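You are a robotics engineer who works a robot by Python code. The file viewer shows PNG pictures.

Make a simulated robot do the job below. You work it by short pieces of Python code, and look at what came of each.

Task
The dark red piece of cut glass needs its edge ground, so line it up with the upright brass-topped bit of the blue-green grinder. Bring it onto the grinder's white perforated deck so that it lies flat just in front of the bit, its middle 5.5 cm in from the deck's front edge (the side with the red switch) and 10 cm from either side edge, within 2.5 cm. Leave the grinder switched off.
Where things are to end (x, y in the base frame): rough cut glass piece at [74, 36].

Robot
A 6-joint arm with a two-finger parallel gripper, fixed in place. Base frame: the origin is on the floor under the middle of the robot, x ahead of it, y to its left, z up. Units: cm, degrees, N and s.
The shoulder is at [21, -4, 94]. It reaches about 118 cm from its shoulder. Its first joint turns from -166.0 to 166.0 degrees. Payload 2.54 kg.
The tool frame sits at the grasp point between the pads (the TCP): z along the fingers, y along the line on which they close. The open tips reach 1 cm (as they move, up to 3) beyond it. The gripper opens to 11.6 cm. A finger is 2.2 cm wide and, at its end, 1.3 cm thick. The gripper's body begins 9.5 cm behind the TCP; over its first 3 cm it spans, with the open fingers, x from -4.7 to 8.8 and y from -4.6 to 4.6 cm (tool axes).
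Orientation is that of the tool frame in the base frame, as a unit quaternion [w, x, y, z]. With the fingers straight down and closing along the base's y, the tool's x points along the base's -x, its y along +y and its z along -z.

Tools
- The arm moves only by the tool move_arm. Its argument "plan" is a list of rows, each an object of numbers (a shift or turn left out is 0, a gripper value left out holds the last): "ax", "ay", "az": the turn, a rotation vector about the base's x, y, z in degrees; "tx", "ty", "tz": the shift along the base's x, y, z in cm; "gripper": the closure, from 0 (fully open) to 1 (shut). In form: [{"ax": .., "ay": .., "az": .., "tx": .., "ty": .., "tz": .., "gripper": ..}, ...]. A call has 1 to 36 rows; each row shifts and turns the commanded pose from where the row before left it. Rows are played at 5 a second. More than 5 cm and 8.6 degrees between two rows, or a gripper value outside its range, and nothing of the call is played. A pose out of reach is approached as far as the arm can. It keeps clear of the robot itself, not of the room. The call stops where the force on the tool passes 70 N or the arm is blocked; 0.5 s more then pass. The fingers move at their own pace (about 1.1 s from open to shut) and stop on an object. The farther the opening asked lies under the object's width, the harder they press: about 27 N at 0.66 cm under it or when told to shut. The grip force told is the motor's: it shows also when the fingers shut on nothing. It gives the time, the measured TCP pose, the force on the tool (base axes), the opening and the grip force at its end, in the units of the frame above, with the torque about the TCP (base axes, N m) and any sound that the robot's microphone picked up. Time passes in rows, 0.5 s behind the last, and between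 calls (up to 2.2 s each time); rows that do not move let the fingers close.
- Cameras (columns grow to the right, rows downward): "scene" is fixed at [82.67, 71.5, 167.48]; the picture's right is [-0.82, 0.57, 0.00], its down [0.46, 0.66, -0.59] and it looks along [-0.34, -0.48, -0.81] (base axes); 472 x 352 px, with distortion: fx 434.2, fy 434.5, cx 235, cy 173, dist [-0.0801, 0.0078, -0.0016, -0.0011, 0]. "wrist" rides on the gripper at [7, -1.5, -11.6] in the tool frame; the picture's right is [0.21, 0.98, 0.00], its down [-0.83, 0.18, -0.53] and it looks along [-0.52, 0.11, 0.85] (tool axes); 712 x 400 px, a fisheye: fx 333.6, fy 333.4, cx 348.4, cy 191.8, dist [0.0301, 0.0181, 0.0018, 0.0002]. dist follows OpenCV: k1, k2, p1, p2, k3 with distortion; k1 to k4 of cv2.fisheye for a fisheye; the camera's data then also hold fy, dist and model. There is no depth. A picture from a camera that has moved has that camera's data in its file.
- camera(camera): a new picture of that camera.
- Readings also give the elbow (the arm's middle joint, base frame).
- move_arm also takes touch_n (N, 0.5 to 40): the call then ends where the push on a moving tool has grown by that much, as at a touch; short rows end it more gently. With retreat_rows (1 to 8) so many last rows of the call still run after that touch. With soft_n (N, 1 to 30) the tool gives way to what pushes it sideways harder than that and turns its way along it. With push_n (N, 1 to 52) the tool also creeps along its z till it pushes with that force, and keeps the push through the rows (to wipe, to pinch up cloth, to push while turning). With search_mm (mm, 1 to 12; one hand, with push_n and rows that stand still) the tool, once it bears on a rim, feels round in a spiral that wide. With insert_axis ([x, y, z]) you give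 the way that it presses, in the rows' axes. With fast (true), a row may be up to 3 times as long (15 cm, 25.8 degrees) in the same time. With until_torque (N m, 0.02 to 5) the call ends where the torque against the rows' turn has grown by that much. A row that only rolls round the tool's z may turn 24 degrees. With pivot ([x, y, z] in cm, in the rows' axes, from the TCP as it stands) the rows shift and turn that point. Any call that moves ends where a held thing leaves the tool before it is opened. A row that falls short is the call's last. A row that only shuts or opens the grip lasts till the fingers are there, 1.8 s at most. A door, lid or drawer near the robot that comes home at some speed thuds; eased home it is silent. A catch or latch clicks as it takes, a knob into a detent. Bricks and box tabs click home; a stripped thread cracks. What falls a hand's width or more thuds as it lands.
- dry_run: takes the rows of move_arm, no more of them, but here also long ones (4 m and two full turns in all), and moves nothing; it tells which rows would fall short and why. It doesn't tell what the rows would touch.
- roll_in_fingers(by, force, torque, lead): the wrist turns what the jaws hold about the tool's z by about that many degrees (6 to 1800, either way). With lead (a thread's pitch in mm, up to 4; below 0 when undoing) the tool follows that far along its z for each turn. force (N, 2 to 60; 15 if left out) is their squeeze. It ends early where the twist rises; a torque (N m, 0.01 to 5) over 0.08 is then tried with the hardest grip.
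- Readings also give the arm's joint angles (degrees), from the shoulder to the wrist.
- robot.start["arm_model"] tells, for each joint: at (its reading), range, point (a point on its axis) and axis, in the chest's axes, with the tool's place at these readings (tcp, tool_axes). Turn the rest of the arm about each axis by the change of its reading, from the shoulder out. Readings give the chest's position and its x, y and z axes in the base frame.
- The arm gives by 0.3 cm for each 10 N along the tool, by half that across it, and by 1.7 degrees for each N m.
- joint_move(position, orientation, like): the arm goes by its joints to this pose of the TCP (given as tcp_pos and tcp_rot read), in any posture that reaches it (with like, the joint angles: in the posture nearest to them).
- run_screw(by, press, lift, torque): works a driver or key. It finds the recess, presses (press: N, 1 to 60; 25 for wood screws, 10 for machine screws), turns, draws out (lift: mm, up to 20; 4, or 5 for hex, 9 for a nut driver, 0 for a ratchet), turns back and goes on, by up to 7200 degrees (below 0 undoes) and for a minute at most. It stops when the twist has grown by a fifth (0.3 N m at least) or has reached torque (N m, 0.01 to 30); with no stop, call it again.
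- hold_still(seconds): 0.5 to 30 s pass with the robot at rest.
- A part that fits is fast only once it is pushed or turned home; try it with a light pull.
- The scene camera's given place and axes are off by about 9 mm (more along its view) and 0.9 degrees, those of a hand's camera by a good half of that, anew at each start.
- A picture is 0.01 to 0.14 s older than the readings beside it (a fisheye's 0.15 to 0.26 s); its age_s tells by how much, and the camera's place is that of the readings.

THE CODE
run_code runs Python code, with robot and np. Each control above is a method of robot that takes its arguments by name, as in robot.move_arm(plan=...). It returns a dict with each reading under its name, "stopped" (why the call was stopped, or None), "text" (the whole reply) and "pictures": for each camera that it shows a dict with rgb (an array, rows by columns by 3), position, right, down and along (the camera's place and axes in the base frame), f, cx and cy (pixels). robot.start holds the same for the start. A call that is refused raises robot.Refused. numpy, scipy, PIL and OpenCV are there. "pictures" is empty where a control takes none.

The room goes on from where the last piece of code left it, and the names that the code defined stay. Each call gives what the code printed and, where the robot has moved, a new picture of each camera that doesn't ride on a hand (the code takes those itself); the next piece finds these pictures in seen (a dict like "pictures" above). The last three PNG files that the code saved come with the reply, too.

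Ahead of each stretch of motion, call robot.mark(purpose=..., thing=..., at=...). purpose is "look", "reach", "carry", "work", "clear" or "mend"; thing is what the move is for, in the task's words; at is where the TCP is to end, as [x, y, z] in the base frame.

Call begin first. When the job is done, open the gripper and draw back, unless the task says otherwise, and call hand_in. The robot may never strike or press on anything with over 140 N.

Request:
begin()

```text
The code runs in /workdir/runs/start0.
time_s: 0.0
tcp_pos: [36.27, 25.59, 118.81]
tcp_rot: [0.0, 0.0, 1.0, 0.001]
contact_force: [0.2, -0.9, 0.6]
moment: [0.02, -0.01, 0.02]
gripper_width: 11.61
gripper_force: 0.1
joint angles: [-62.7, -20.4, 0.0, 78.8, 0.0, 89.9, 62.7]
elbow: [14.05, -17.78, 135.68]
chest position: [21.06, 0.06, 93.87]
chest axes: [[1.0, -0.0002, -0.0005], [0.0002, 1.0, -0.0001], [0.0005, 0.0001, 1.0]]
at 0 s; pictures: scene
```

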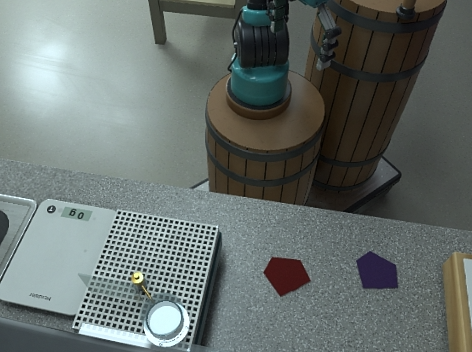

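```python
import numpy as np, cv2
from PIL import Image
print({k:v for k,v in robot.start.items() if k not in('pictures',)})
s=robot.camera(camera='scene'); w=robot.camera(camera='wrist')
S=s['pictures']['scene']; W=w['pictures']['wrist']
for p in (S,W): print({k:v for k,v in p.items() if k!='rgb'})
Image.fromarray(S['rgb']).resize((472*3,352*3),Image.LANCZOS).save('s.png')
Image.fromarray(W['rgb']).resize((712*2,400*2),Image.LANCZOS).save('w.png')
```

```text
{'stopped': None, 'text': 'time_s: 0.0\ntcp_pos: [36.27, 25.59, 118.81]\ntcp_rot: [0.0, 0.0, 1.0, 0.001]\ncontact_force: [0.2, -0.9, 0.6]\nmoment: [0.02, -0.01, 0.02]\ngripper_width: 11.61\ngripper_force: 0.1\njoint angles: [-62.7, -20.4, 0.0, 78.8, 0.0, 89.9, 62.7]\nelbow: [14.05, -17.78, 135.68]\nchest position: [21.06, 0.06, 93.87]\nchest axes: [[1.0, -0.0002, -0.0005], [0.0002, 1.0, -0.0001], [0.0005, 0.0001, 1.0]]', 'time_s': 0.0, 'tcp_pos': [36.27, 25.59, 118.81], 'tcp_rot': [0.0, 0.0, 1.0, 0.001], 'contact_force': [0.2, -0.9, 0.6], 'moment': [0.02, -0.01, 0.02], 'gripper_width': 11.61, 'gripper_force': 0.1, 'joint angles': [-62.7, -20.4, 0.0, 78.8, 0.0, 89.9, 62.7], 'elbow': [14.05, -17.78, 135.68], 'chest position': [21.06, 0.06, 93.87], 'chest axes': [[1.0, -0.0002, -0.0005], [0.0002, 1.0, -0.0001], [0.0005, 0.0001, 1.0]], 'arm_model': {'at': [-62.69, -20.4, 0.0, 78.84, 0.04, 89.94, 62.65], 'range': [[-164.0, 164.0], [-52.0, 84.0], [0.0, 0.0], [28.0, 167.0], [-164.0, 164.0], [-115.0, 115.0], [-172.0, 172.0]], 'point': [[-0.04, -4.01, -15.92], [-0.05, -4.01, 0.08], [-2.19, -8.14, 12.6], [-7.19, -17.8, 41.8], [10.58, 16.62, 49.45], [15.17, 25.5, 49.46], [15.18, 25.51, 42.96]], 'axis': [[0.0005, 0.0001, -1.0], [0.0, 0.0, 0.0], [0.0, 0.0, 0.0], [0.0, 0.0, 0.0], [0.4589, 0.8885, 0.0003], [-0.8885, 0.4589, 0.0003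], [0.0004, 0.0013, -1.0]], 'slides': [False, False, False, False, False, False, False], 'tcp': [15.18, 25.54, 24.96], 'tool_axes': [[-1.0, -0.0006, -0.0004], [-0.0006, 1.0, 0.0013], [0.0004, 0.0013, -1.0]]}}
{'position': array([ 82.67,  71.5 , 167.48]), 'right': array([-0.8214,  0.5704,  0.    ]), 'down': array([ 0.4612,  0.6642, -0.5883]), 'along': array([-0.3356, -0.4832, -0.8086]), 'f': 434.2, 'cx': 235.0, 'cy': 173.0, 'fy': 434.5, 'dist': array([-0.0801,  0.0078, -0.0016, -0.0011,  0.    ]), 'model': 'radial', 'age_s': 0.038}
{'position': array([ 29.25,  23.96, 130.21]), 'right': array([-0.2159,  0.9764,  0.0016]), 'down': array([0.8254, 0.1817, 0.5346]), 'along': array([ 0.5217,  0.1168, -0.8451]), 'f': 333.6, 'cx': 348.4, 'cy': 191.8, 'fy': 333.4, 'dist': array([0.0301, 0.0181, 0.0018, 0.0002]), 'model': 'fisheye', 'age_s': 0.201}
at 0 s; pictures: s.png, w.png
```

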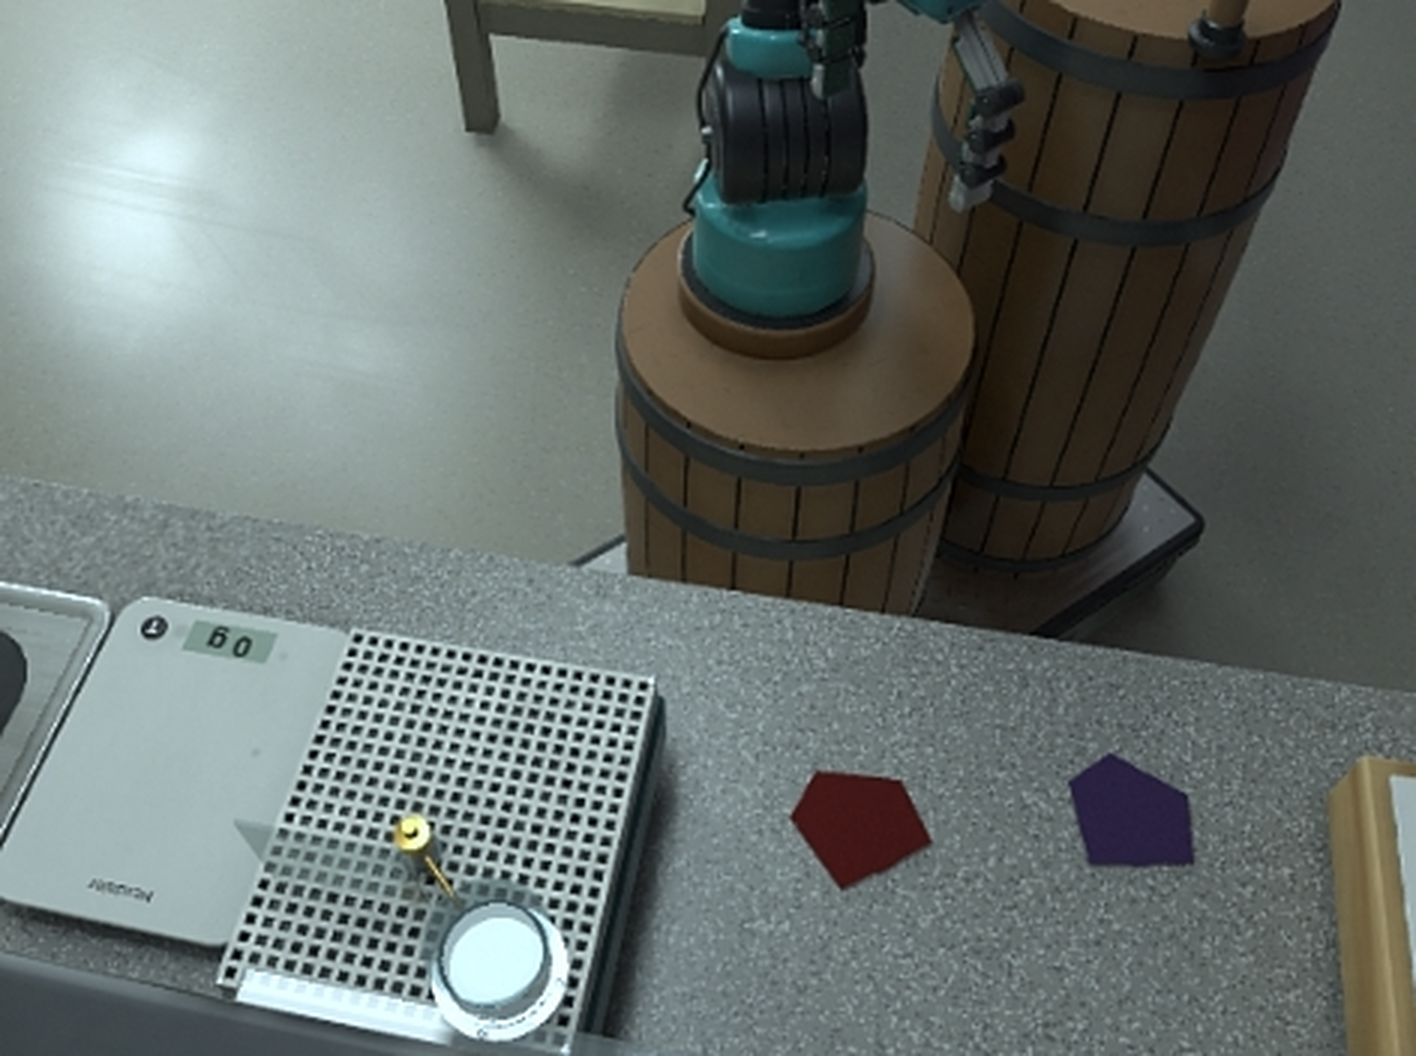

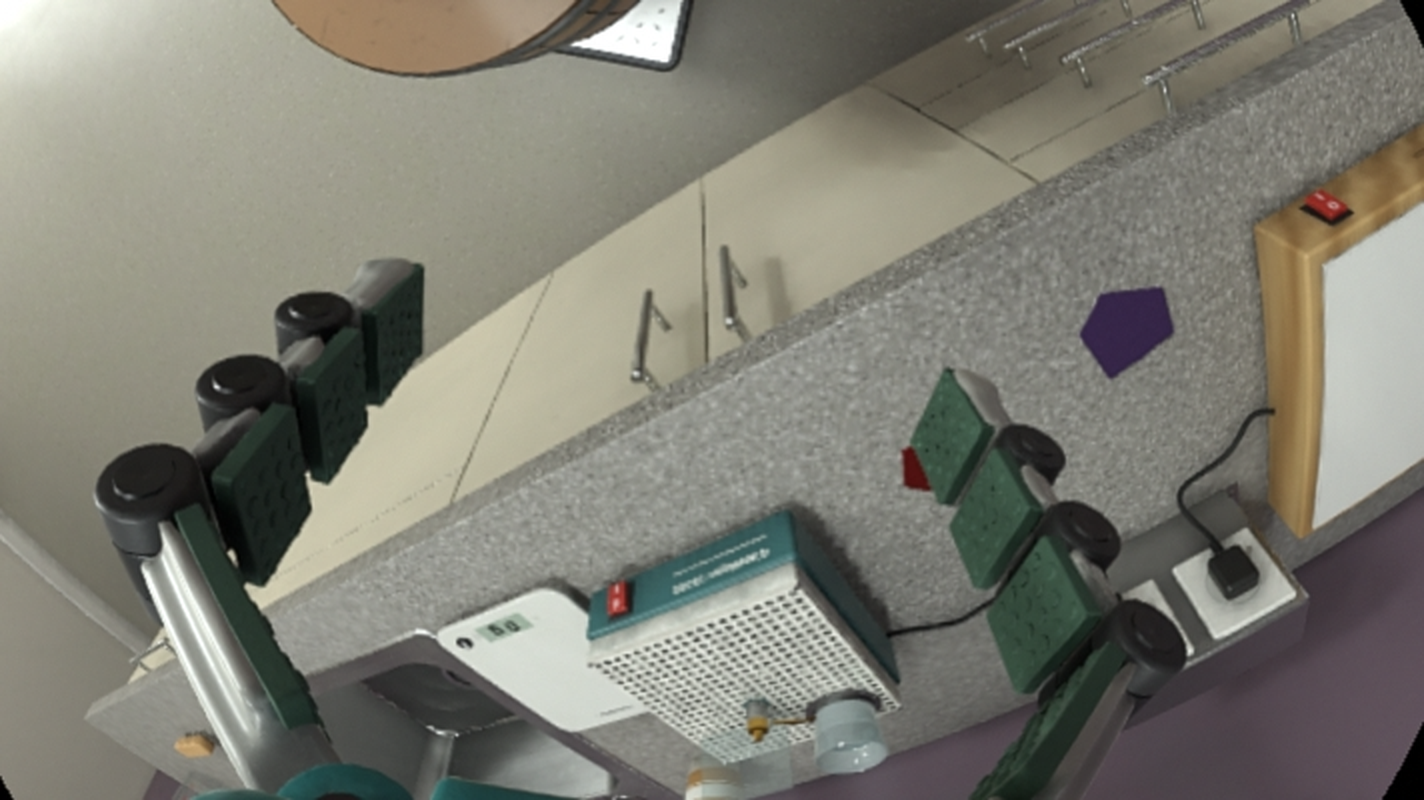

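```python
def ray(P,u,v):
    K=np.array([[P['f'],0,P['cx']],[0,P['fy'],P['cy']],[0,0,1.]])
    pt=np.array([[[u,v]]],float)
    if P['model']=='fisheye': n=cv2.fisheye.undistortPoints(pt,K,np.array(P['dist'],float))[0,0]
    else: n=cv2.undistortPoints(pt,K,np.array(P['dist'],float))[0,0]
    d=n[0]*np.array(P['right'])+n[1]*np.array(P['down'])+np.array(P['along'])
    return np.array(P['position'],float),d/np.linalg.norm(d)
def onz(P,u,v,z):
    o,d=ray(P,u,v); return o+d*(z-o[2])/d[2]
def tri(*obs):
    A=np.zeros((3,3));b=np.zeros(3);R=[]
    for P,u,v in obs:
        o,d=ray(P,u,v);M=np.eye(3)-np.outer(d,d);A+=M;b+=M@o;R.append((o,M))
    x=np.linalg.solve(A,b); return x,[round(float(np.linalg.norm(M@(x-o))),2) for o,M in R]
def proj(P,X):
    X=np.atleast_2d(np.array(X,float))-P['position']
    c=np.stack([X@P['right'],X@P['down'],X@P['along']],1)
    K=np.array([[P['f'],0,P['cx']],[0,P['fy'],P['cy']],[0,0,1.]])
    if P['model']=='fisheye': return cv2.fisheye.projectPoints(c[:,None],np.zeros(3),np.zeros(3),K,np.array(P['dist'],float))[0][:,0]
    return cv2.projectPoints(c,np.zeros(3),np.zeros(3),K,np.array(P['dist'],float))[0][:,0]
def crop(P,x0,y0,x1,y1,k,name):
    Image.fromarray(P['rgb'][y0:y1,x0:x1]).resize(((x1-x0)*k,(y1-y0)*k),Image.BICUBIC).save(name)
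np.set_printoptions(precision=2,suppress=True)
f3=lambda u,v:((u+.5)/3-.5,(v+.5)/3-.5); f2=lambda u,v:((u+.5)/2-.5,(v+.5)/2-.5)
pairs={'deckFL':((655,680),(797,582)),'deckFR':((352,630),(590,664)),'bit':((412,830),(758,735)),
'p1':((1110,754),(1099,295)),'p2':((1188,795),(1163,287)),'p3':((1194,862),(1174,332)),'p4':((1089,864),(1113,378)),'p5':((1069,785),(1080,335)),'btn':((153,628),(464,643))}
for k,(a,b) in pairs.items(): print(k,*tri((S,*f3(*a)),(W,*f2(*b))))
crop(S,60,190,240,352,7,'a.png'); crop(W,270,240,470,400,6,'b.png');crop(S,250,235,410,315,8,'c.png')
```

```text
deckFL [63.41 38.69 98.98] [0.16, 0.16]
deckFR [76.9  25.39 99.21] [0.19, 0.19]
bit [ 80.03  40.46 102.3 ] [0.09, 0.09]
p1 [39.94 56.13 90.72] [0.0, 0.0]
p2 [37.83 61.25 90.87] [0.13, 0.13]
p3 [40.88 64.62 90.89] [0.1, 0.1]
p4 [46.16 60.96 90.84] [0.29, 0.29]
p5 [43.47 56.21 90.56] [0.14, 0.14]
btn [87.6  12.91 92.44] [0.19, 0.19]
at 0 s; pictures: a.png, b.png, c.png
```

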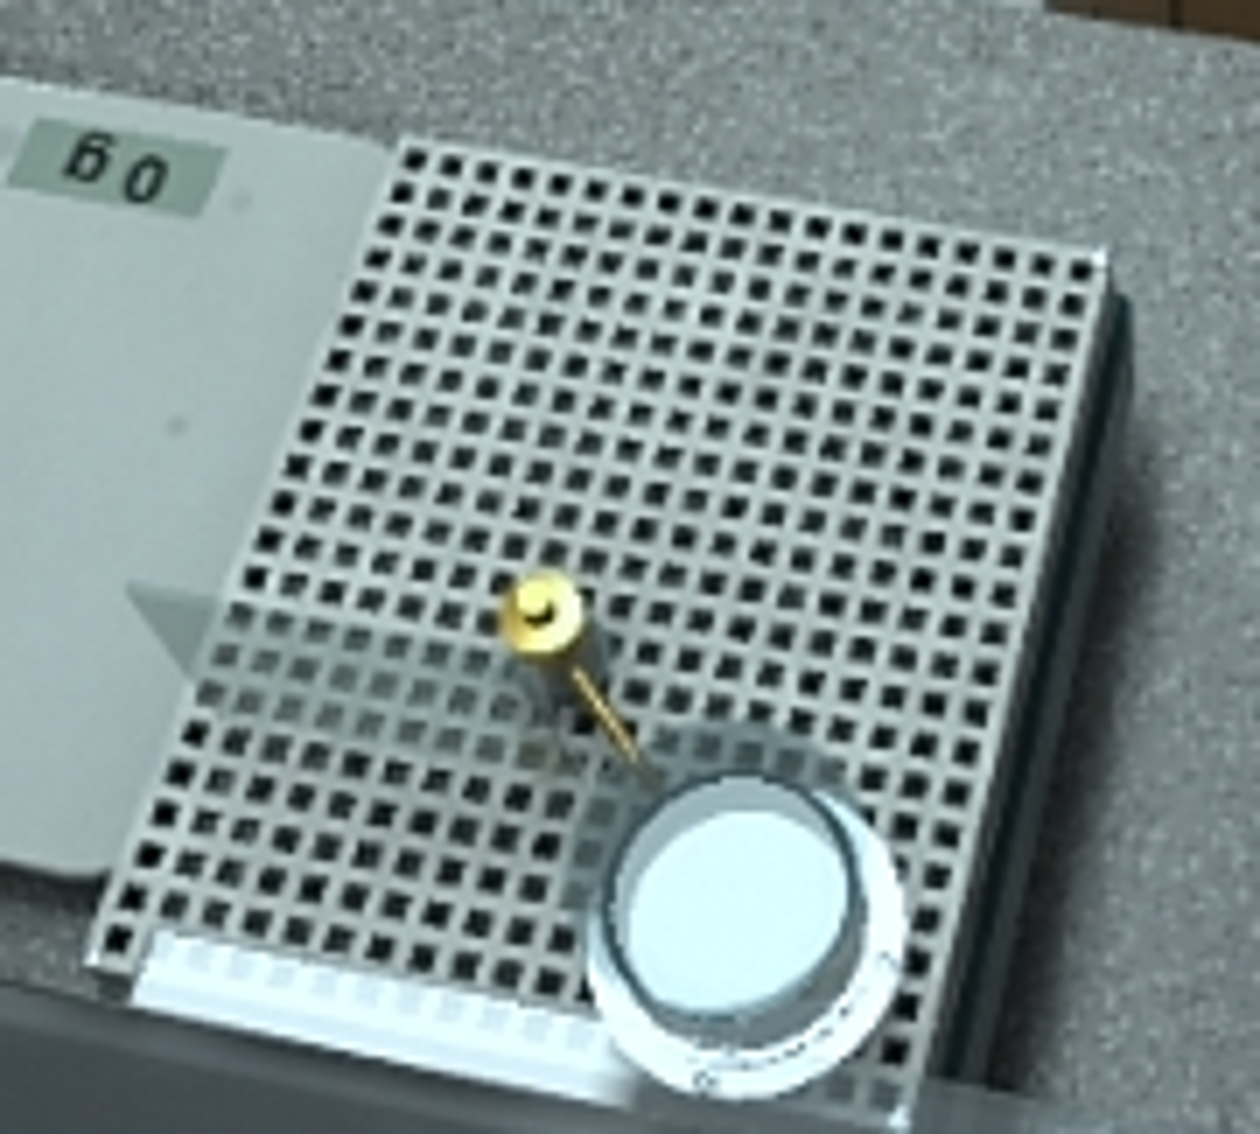

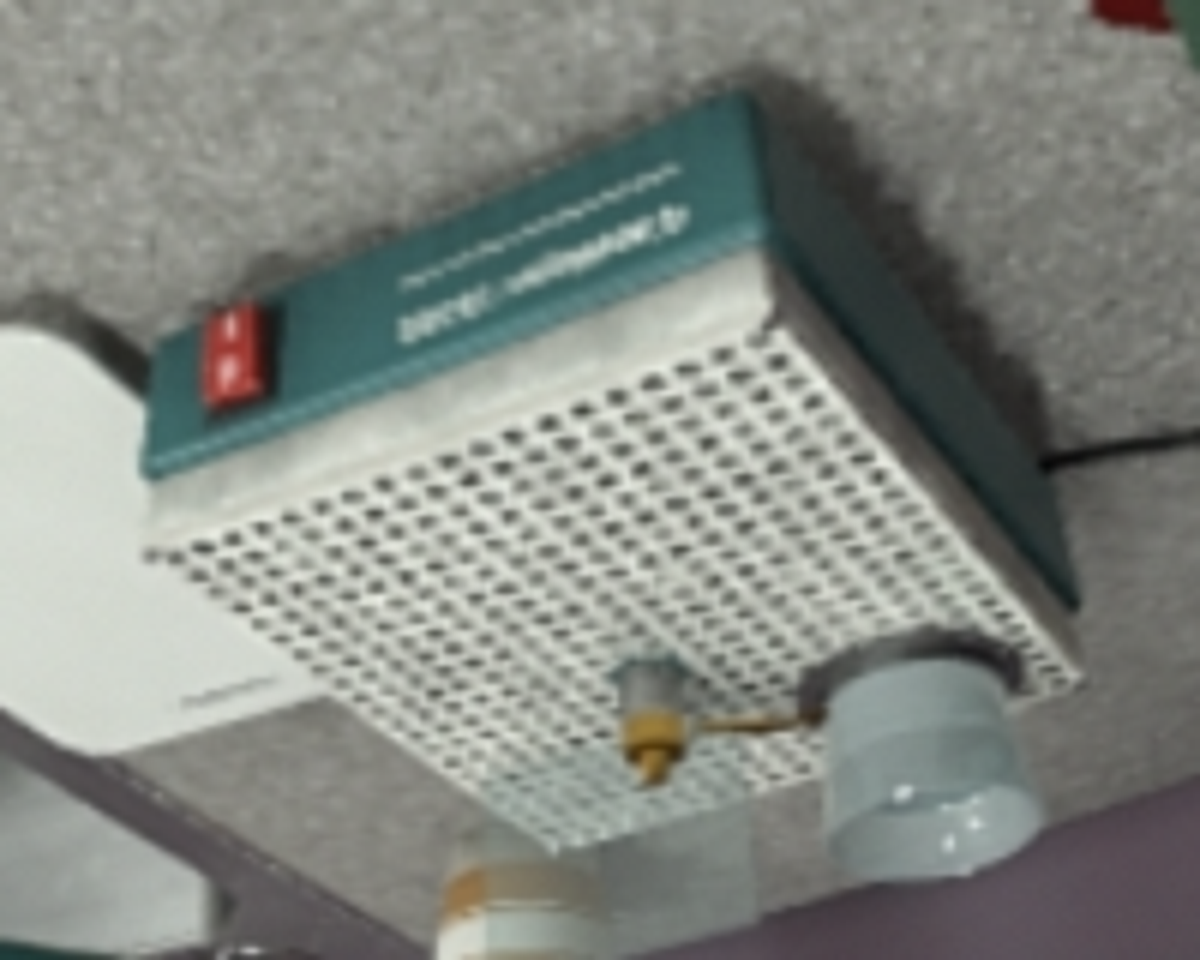

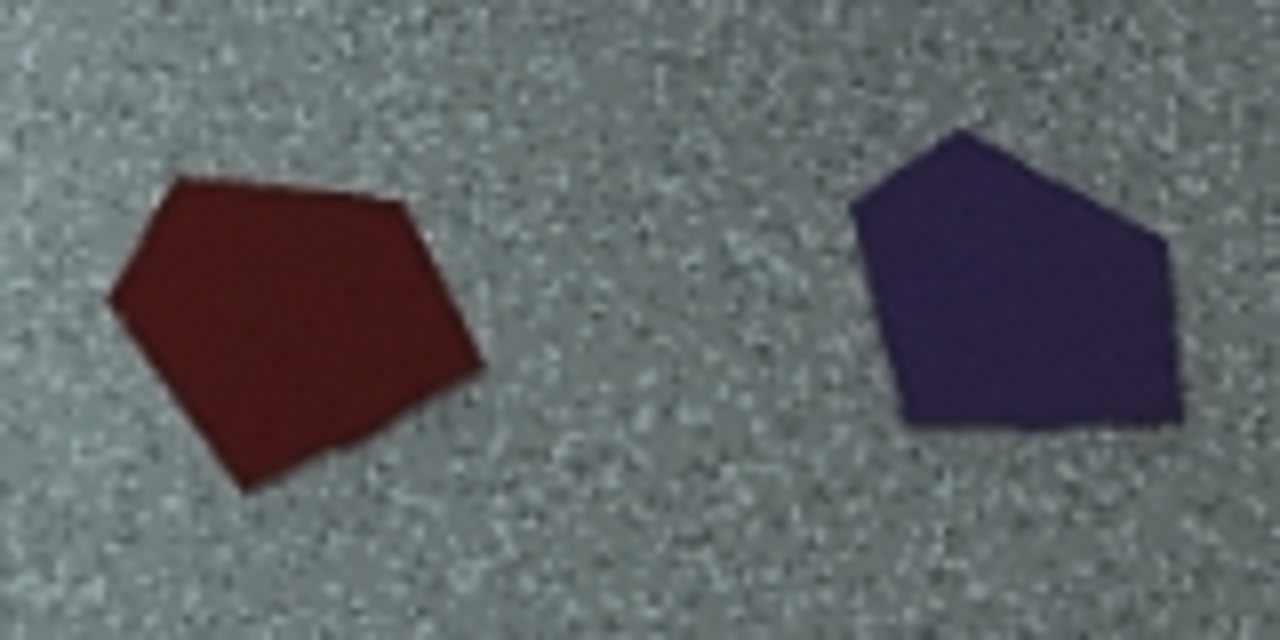

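```python
def un(x0,y0,k,u,v): return (x0+(u+.5)/k-.5,y0+(v+.5)/k-.5)
red=[(180,177),(404,202),(486,367),(245,494),(107,298)]
redS=[un(250,235,8,*p) for p in red]
V=np.array([onz(S,*p,90.7) for p in redS]);print(V,V.mean(0))
def edges(V):
    for i in range(5):
        e=V[(i+1)%5,:2]-V[i,:2];n=np.array([e[1],-e[0]])/np.linalg.norm(e)
        print(i,'len',round(np.linalg.norm(e),2),'normal',round(np.degrees(np.arctan2(n[1],n[0])),1),'h',(V[:,:2]-V[i,:2])@n,'along',(V[:,:2]-V[i,:2])@e/np.linalg.norm(e))
edges(V)
dk=[(402,138),(1108,252),(905,1128),(85,966)]
dkS=[un(60,190,7,*p) for p in dk]
dkW=[un(270,240,6,*p) for p in [(143,550),(772,322),(1085,680),(553,855)]]
for a,b in zip(dkS,dkW): print(tri((S,*a),(W,*b)))
for z in (98,99):
    D=np.array([onz(S,*p,z) for p in dkS]);print(D,[np.linalg.norm(D[i]-D[(i+1)%4]) for i in range(4)])
    m=(D[0]+D[1])/2;n=(D[2]+D[3])/2-m;n/=np.linalg.norm(n);print(m+5.5*n,np.degrees(np.arctan2(n[1],n[0])))
print(onz(S,*f3(0,478),90.5),onz(S,*f3(1416,692),90.5))
print([tri((S,*un(60,190,7,*a)),(W,*un(270,240,6,*b))) for a,b in [((535,597),(652,782))]])
```

```text
[[56.3  46.05 90.7 ]
 [52.29 49.67 90.7 ]
 [53.39 54.01 90.7 ]
 [59.9  53.19 90.7 ]
 [59.61 47.54 90.7 ]] [56.3  50.09 90.7 ]
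0 len 5.4 normal 48.0 h [0.   0.   3.97 7.71 3.32] along [ 0.    5.4   7.49  2.11 -1.46]
1 len 4.49 normal -14.2 h [ 4.77  0.   -0.    6.51  7.61] along [-2.52  0.    4.49  5.28 -0.26]
2 len 6.55 normal -97.2 h [ 7.53  4.45  0.   -0.    5.64] along [ 3.89 -0.55  0.    6.55  6.98]
3 len 5.66 normal 177.1 h [3.23 7.41 6.54 0.   0.  ] along [ 7.31  3.9  -0.49  0.    5.66]
4 len 3.63 normal 114.2 h [-0.    4.94  8.45  5.03  0.  ] along [ 3.63  5.8   3.01 -2.58  0.  ]
(array([76.87, 25.2 , 99.13]), [0.14, 0.14])
(array([63.47, 38.7 , 99.38]), [0.12, 0.12])
(array([78.98, 54.22, 99.15]), [0.16, 0.16])
(array([92.54, 40.79, 99.23]), [0.01, 0.01])
[[76.82 24.28 98.  ]
 [63.15 37.92 98.  ]
 [79.02 53.79 98.  ]
 [92.73 40.22 98.  ]] [np.float64(19.316174893217184), np.float64(22.441628741649485), np.float64(19.282126936215768), np.float64(22.52328738520935)]
[73.87 34.99 98.  ] 45.03259397636602
[[76.9  24.96 99.  ]
 [63.43 38.41 99.  ]
 [79.07 54.04 99.  ]
 [92.58 40.67 99.  ]] [np.float64(19.038164316170302), np.float64(22.11863466073917), np.float64(19.00460639884939), np.float64(22.199118021576506)]
[74.05 35.57 99.  ] 45.032593976366044
[92.87 -8.54 90.5 ] [19.14 65.19 90.5 ]
[(array([ 80.08,  40.37, 102.8 ]), [0.07, 0.07])]
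at 0 s; pictures: none, as the robot has not moved
```

```python
from scipy.spatial.transform import Rotation as Rot
def prof(n):
    t=np.linspace(0,1,n+1); return t*t*(3-2*t)
def line(d,az=0,n=8,g=None):
    s=prof(n);rows=[]
    for i in range(n):
        k=s[i+1]-s[i]
        r=dict(tx=float(d[0]*k),ty=float(d[1]*k),tz=float(d[2]*k),az=float(az*k))
        if g is not None: r['gripper']=float(g)
        rows.append(r)
    return rows
p0=np.array(robot.start['tcp_pos']); tgt=np.array([56.65,49.8,100.0])
rows=line(tgt-p0,-7.2,13,0.2)
print(robot.dry_run(plan=rows)['text'])
robot.mark(purpose='reach',thing='dark red piece of cut glass',at=tgt.tolist())
r=robot.move_arm(plan=rows);print(r['text'])
W1=robot.camera(camera='wrist')['pictures']['wrist'];S1=robot.camera(camera='scene')['pictures']['scene']
crop(W1,0,0,712,400,2,'w.png');crop(S1,0,0,472,352,3,'s.png')
```

```text
every row is in reach
time_s: 3.8
tcp_pos: [56.54, 49.85, 100.07]
tcp_rot: [-0.002, 0.061, 0.998, -0.001]
contact_force: [0.5, 1.0, -0.1]
moment: [-0.01, 0.0, -0.01]
gripper_width: 9.26
gripper_force: 0.1
joint angles: [-56.5, 21.6, 0.0, 105.7, 0.1, 90.1, 63.5]
elbow: [30.3, 9.76, 135.36]
joints allow a turn about the tool's z of: [100.0, -230.0]
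chest position: [21.0, 0.05, 94.01]
chest axes: [[1.0, 0.0, -0.0007], [0.0, 1.0, -0.0012], [0.0007, 0.0012, 1.0]]
at 4 s; pictures: scene, w.png, s.png
```

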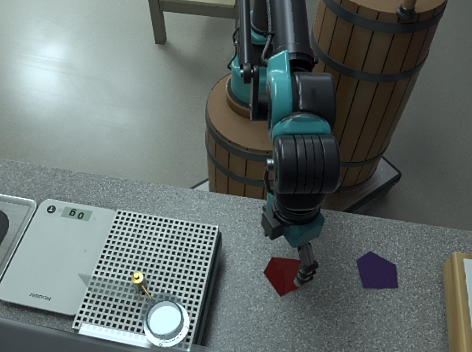

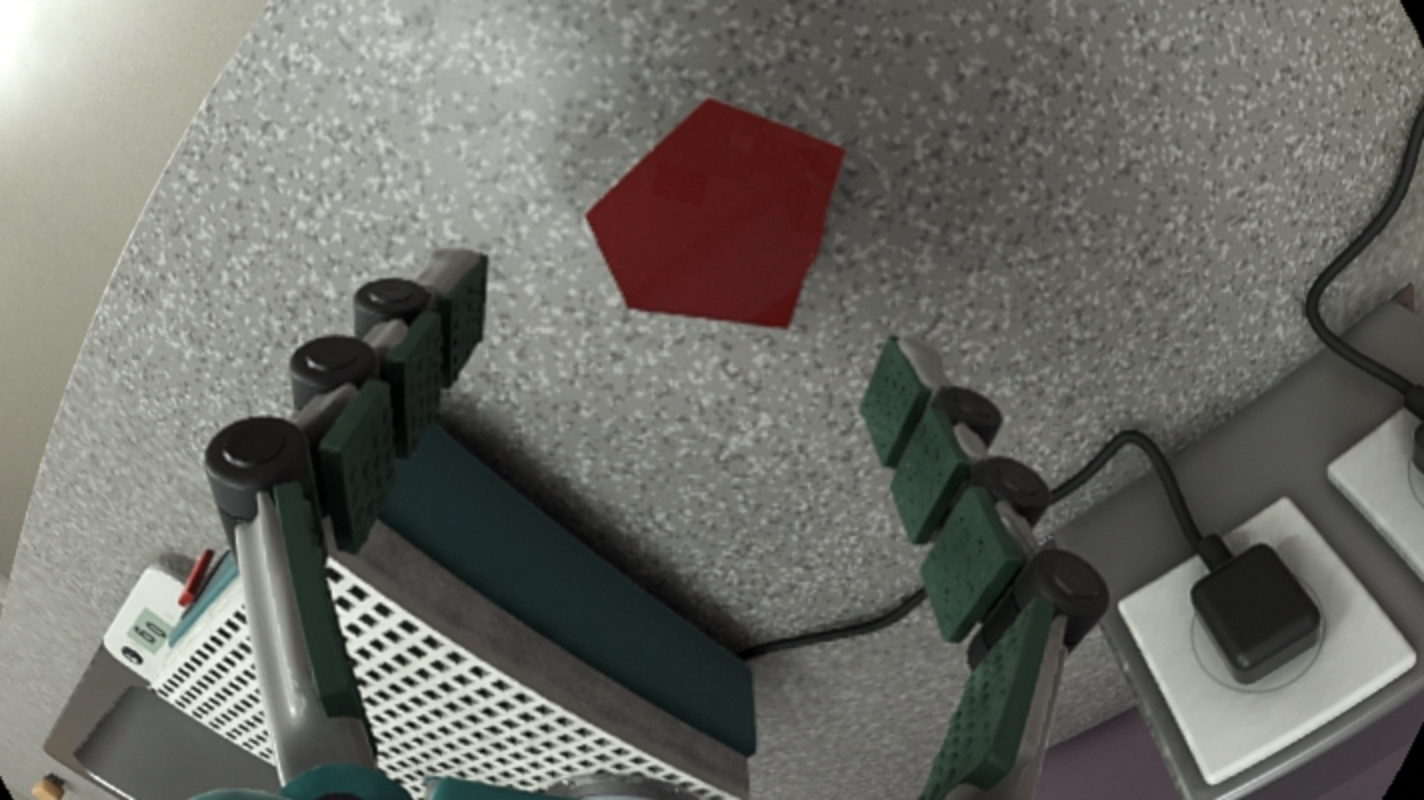

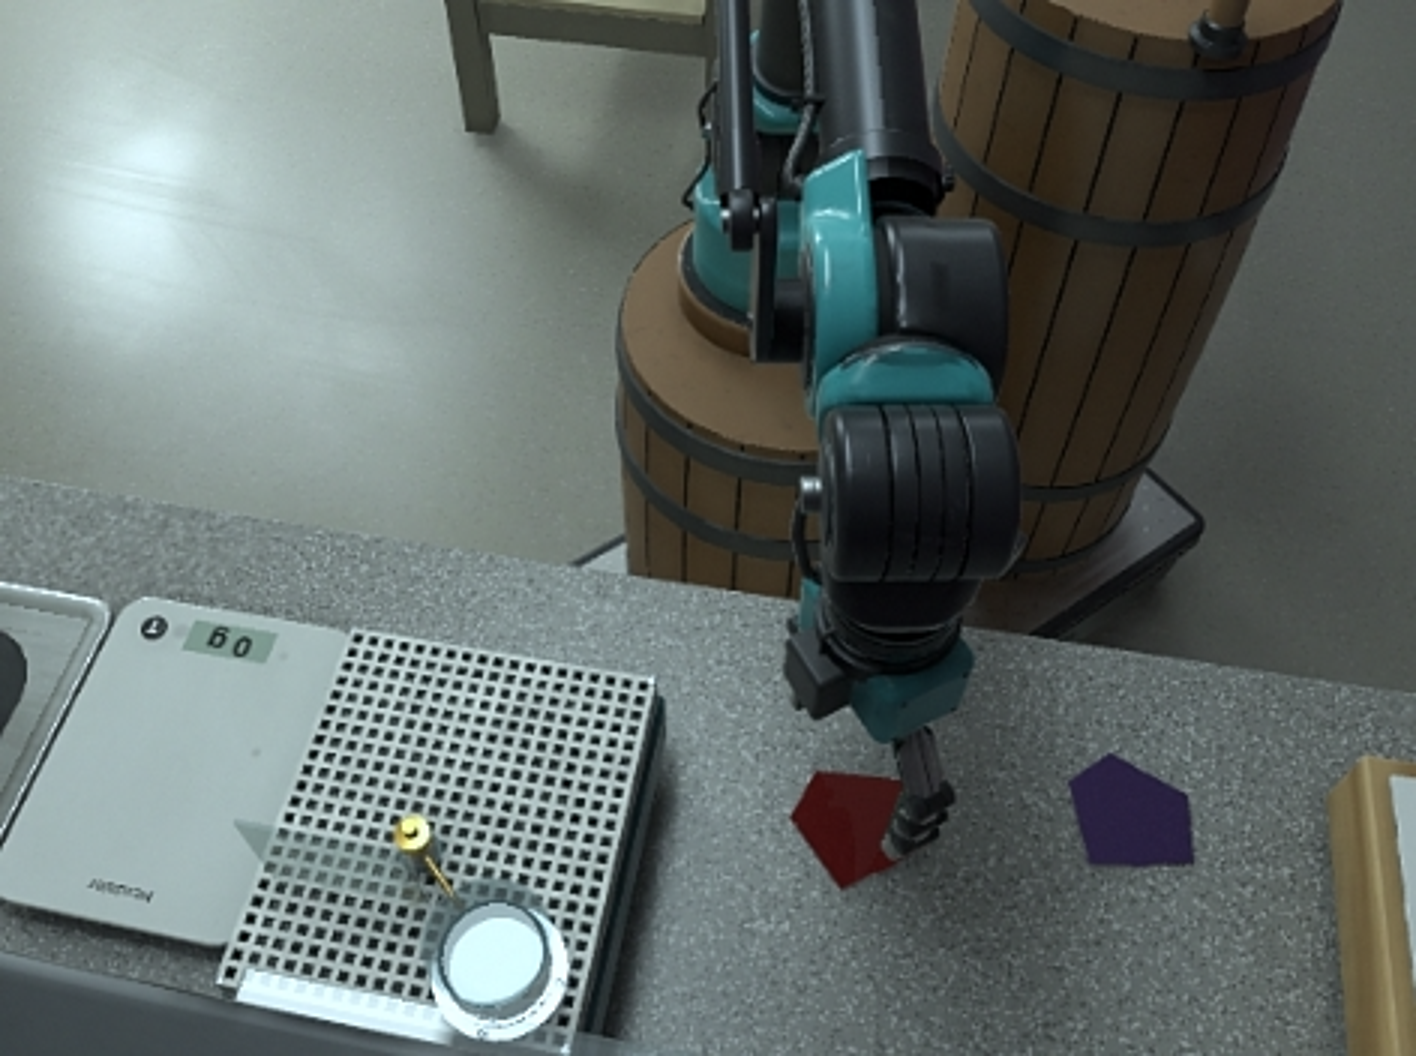

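```python
redW=[f2(*p) for p in [(586,216),(709,98),(845,151),(788,328),(628,308)]]
for a,b in zip(redS,redW): print(tri((S,*a),(W1,*b)))
for z in (90.3,90.7):
    V1=np.array([onz(W1,*p,z) for p in redW]);print(V1);edges(V1)
def toolcam(P,rd):
    q=rd['tcp_rot'];R=Rot.from_quat([q[1],q[2],q[3],q[0]]).as_matrix()
    T=dict(P);T['position']=R.T@(P['position']-np.array(rd['tcp_pos']))
    for k in('right','down','along'):T[k]=R.T@P[k]
    return T
T0=toolcam(W,robot.start);T1=toolcam(W1,r)
def ony(P,u,v,y):
    o,d=ray(P,u,v); return o+d*(y-o[1])/d[1]
def onx(P,u,v,x):
    o,d=ray(P,u,v); return o+d*(x-o[0])/d[0]
for T,wd,a,b in((T0,11.61,(424,265),(950,369)),(T1,9.26,(487,255),(895,337))):
    print(T['position'],ony(T,*f2(*a),-wd/2),ony(T,*f2(*b),wd/2),onx(T,*f2(*a),1.1),onx(T,*f2(*b),1.1))
crop(W1,160,30,520,250,4,'a.png')
```

```text
(array([56.39, 46.14, 90.96]), [0.0, 0.0])
(array([52.32, 49.71, 90.8 ]), [0.02, 0.02])
(array([53.47, 54.09, 90.94]), [0.03, 0.03])
(array([59.92, 53.24, 90.83]), [0.03, 0.03])
(array([59.65, 47.62, 90.86]), [0.03, 0.03])
[[56.61 46.04 90.3 ]
 [52.38 49.74 90.3 ]
 [53.57 54.26 90.3 ]
 [60.17 53.38 90.3 ]
 [59.91 47.61 90.3 ]]
0 len 5.62 normal 48.9 h [0.   0.   4.19 7.86 3.35] along [ 0.    5.62  7.7   2.14 -1.46]
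1 len 4.68 normal -14.7 h [5.03 0.   0.   6.61 7.83] along [-2.49  0.    4.68  5.5  -0.14]
2 len 6.66 normal -97.7 h [ 7.74  4.64  0.   -0.    5.75] along [ 4.11 -0.58  0.    6.66  7.17]
3 len 5.77 normal 177.5 h [3.23 7.62 6.63 0.   0.  ] along [ 7.48  3.98 -0.6   0.    5.77]
4 len 3.65 normal 115.4 h [-0.    5.15  8.73  5.1   0.  ] along [ 3.65  5.89  2.88 -2.7   0.  ]
[[56.48 46.1  90.7 ]
 [52.33 49.73 90.7 ]
 [53.49 54.17 90.7 ]
 [59.97 53.3  90.7 ]
 [59.72 47.64 90.7 ]]
0 len 5.51 normal 48.9 h [ 0.   -0.    4.11  7.71  3.29] along [ 0.    5.51  7.55  2.1  -1.43]
1 len 4.59 normal -14.7 h [4.94 0.   0.   6.48 7.68] along [-2.45  0.    4.59  5.4  -0.14]
2 len 6.53 normal -97.7 h [7.59 4.56 0.   0.   5.64] along [ 4.03 -0.57  0.    6.53  7.04]
3 len 5.66 normal 177.5 h [3.17 7.48 6.51 0.   0.  ] along [ 7.34  3.9  -0.58  0.    5.66]
4 len 3.59 normal 115.4 h [0.   5.06 8.57 5.   0.  ] along [ 3.59  5.78  2.82 -2.65  0.  ]
[  7.02  -1.61 -11.4 ] [ 1.44 -5.8   0.11] [0.81 5.8  1.38] [ 1.1  -6.06  0.81] [1.1  5.46 0.79]
[  6.89  -1.56 -11.47] [ 1.54 -4.63  0.49] [0.7  4.63 2.28] [ 1.1  -4.88  1.47] [1.1  4.23 1.39]
at 4 s; pictures: a.png
```

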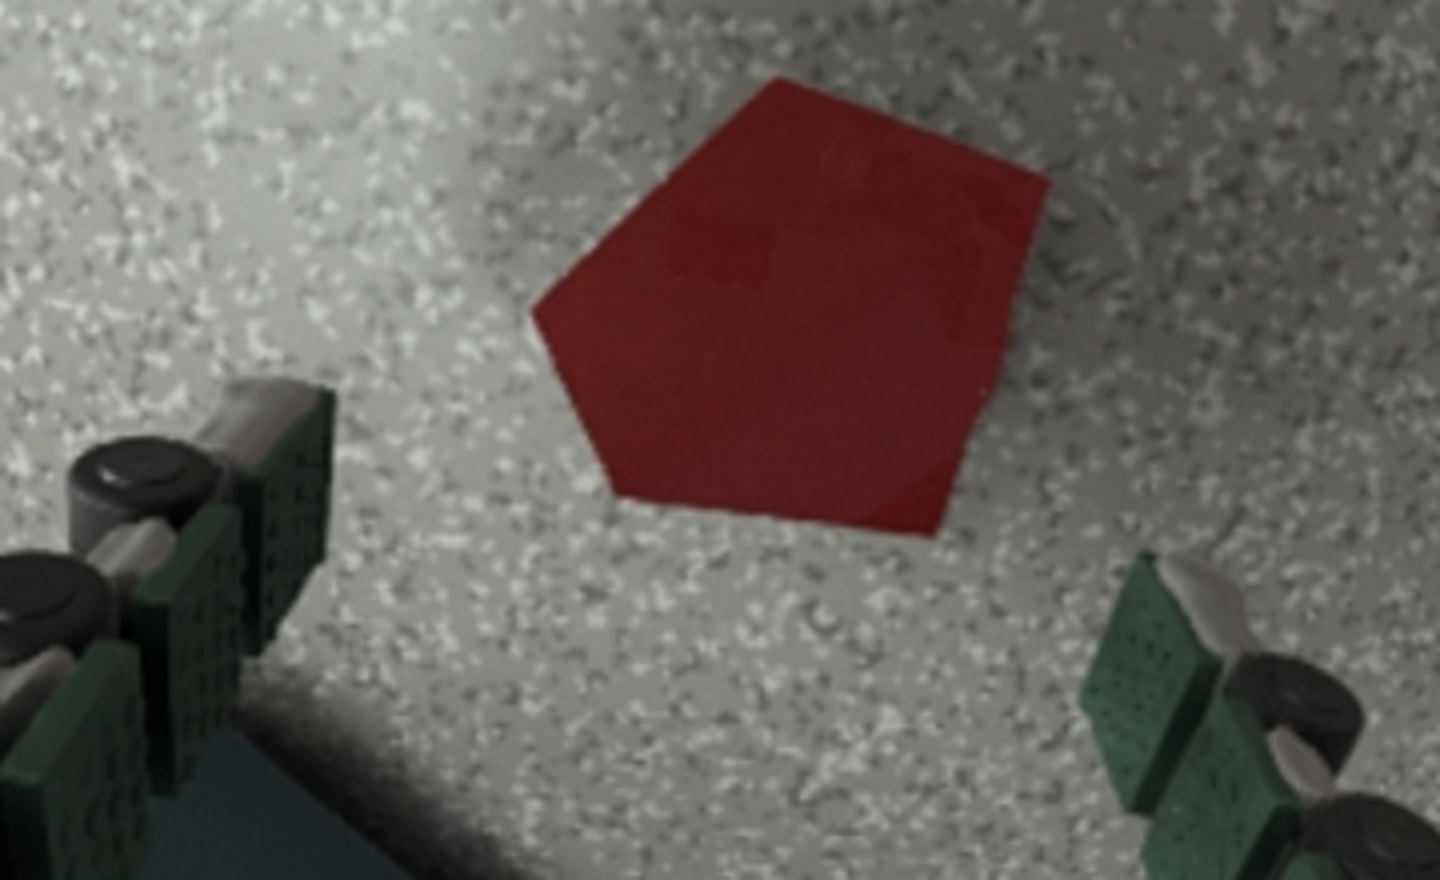

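```python
cur=np.array(r['tcp_pos']);tgt=np.array([56.8,50.2,93.6])
robot.mark(purpose='reach',thing='dark red piece of cut glass',at=[56.8,50.2,92.2])
r=robot.move_arm(plan=line(tgt-cur,-0.5,6,0.24));print(r['text'])
W2=robot.camera(camera='wrist')['pictures']['wrist'];S2=robot.camera(camera='scene')['pictures']['scene']
crop(W2,160,50,520,270,4,'a.png');crop(S2,230,220,350,330,8,'s.png')
```

```text
time_s: 5.5
tcp_pos: [56.94, 50.09, 93.5]
tcp_rot: [-0.001, 0.066, 0.998, 0.001]
contact_force: [-0.8, -0.5, -0.1]
moment: [0.02, 0.02, 0.01]
gripper_width: 8.8
gripper_force: 0.1
joint angles: [-56.4, 24.8, 0.0, 114.2, 0.1, 89.7, 63.9]
elbow: [31.57, 11.37, 134.36]
joints allow a turn about the tool's z of: [100.0, -230.0]
chest position: [21.0, 0.06, 94.01]
chest axes: [[1.0, 0.0, -0.0007], [0.0, 1.0, -0.0013], [0.0007, 0.0013, 1.0]]
at 5 s; pictures: scene, a.png, s.png
```

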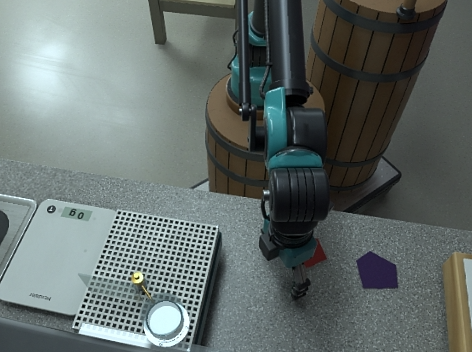

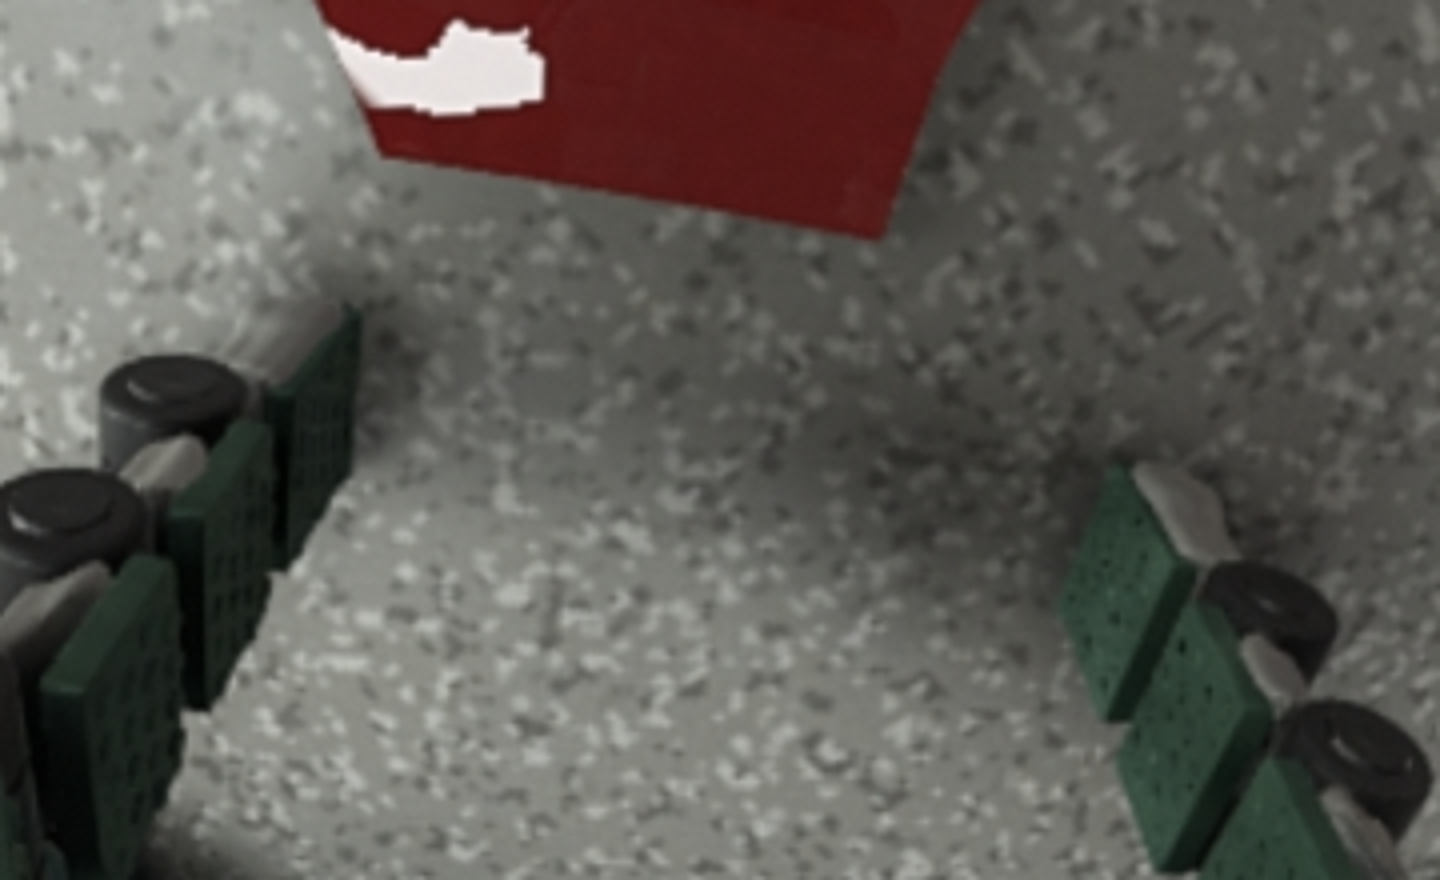

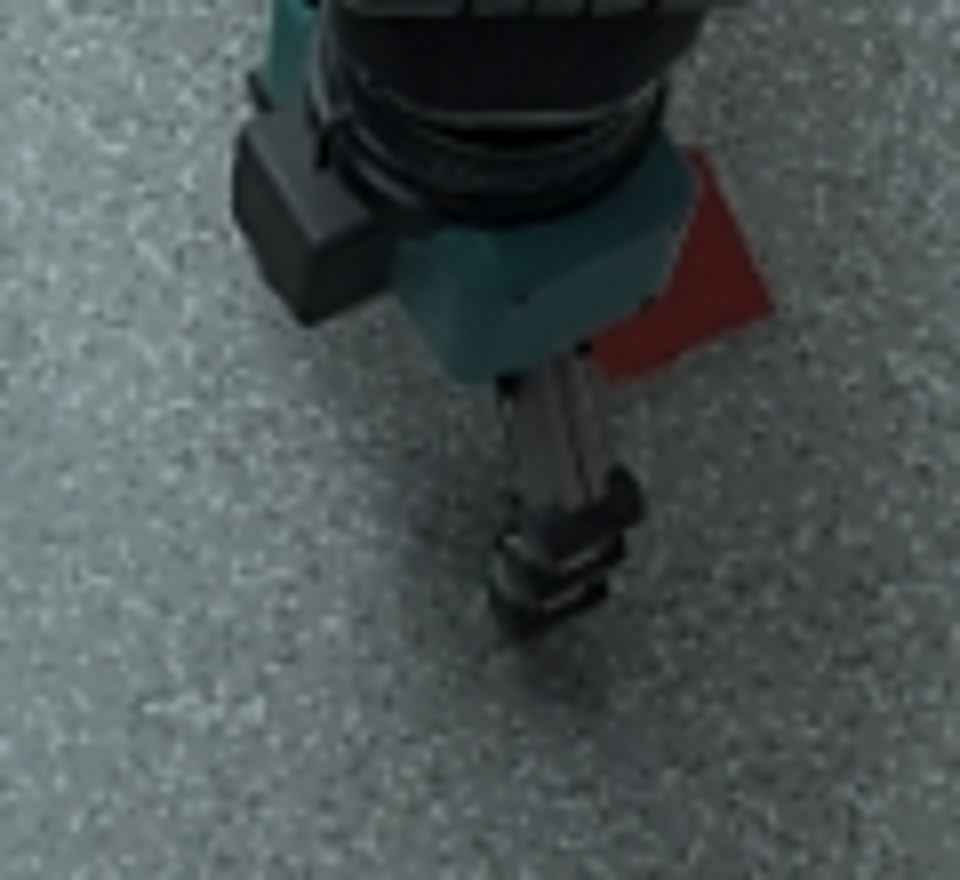

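```python
W3=robot.camera(camera='wrist')['pictures']['wrist'];S3=robot.camera(camera='scene')['pictures']['scene']
crop(W3,0,0,712,400,2,'w.png');crop(S3,230,220,350,330,8,'s.png');crop(W3,200,0,480,140,5,'a.png')
for p in [(382,157),(884,241)]: print(onz(W2,*un(160,50,4,*p),90.8))
for p in [(703,148),(777,311)]: print(onz(S2,*un(230,220,8,*p),90.8))
```

```text
[53.65 45.62 90.8 ]
[54.23 51.25 90.8 ]
[46.52 48.07 90.8 ]
[47.94 52.44 90.8 ]
at 5 s; pictures: w.png, s.png, a.png
```

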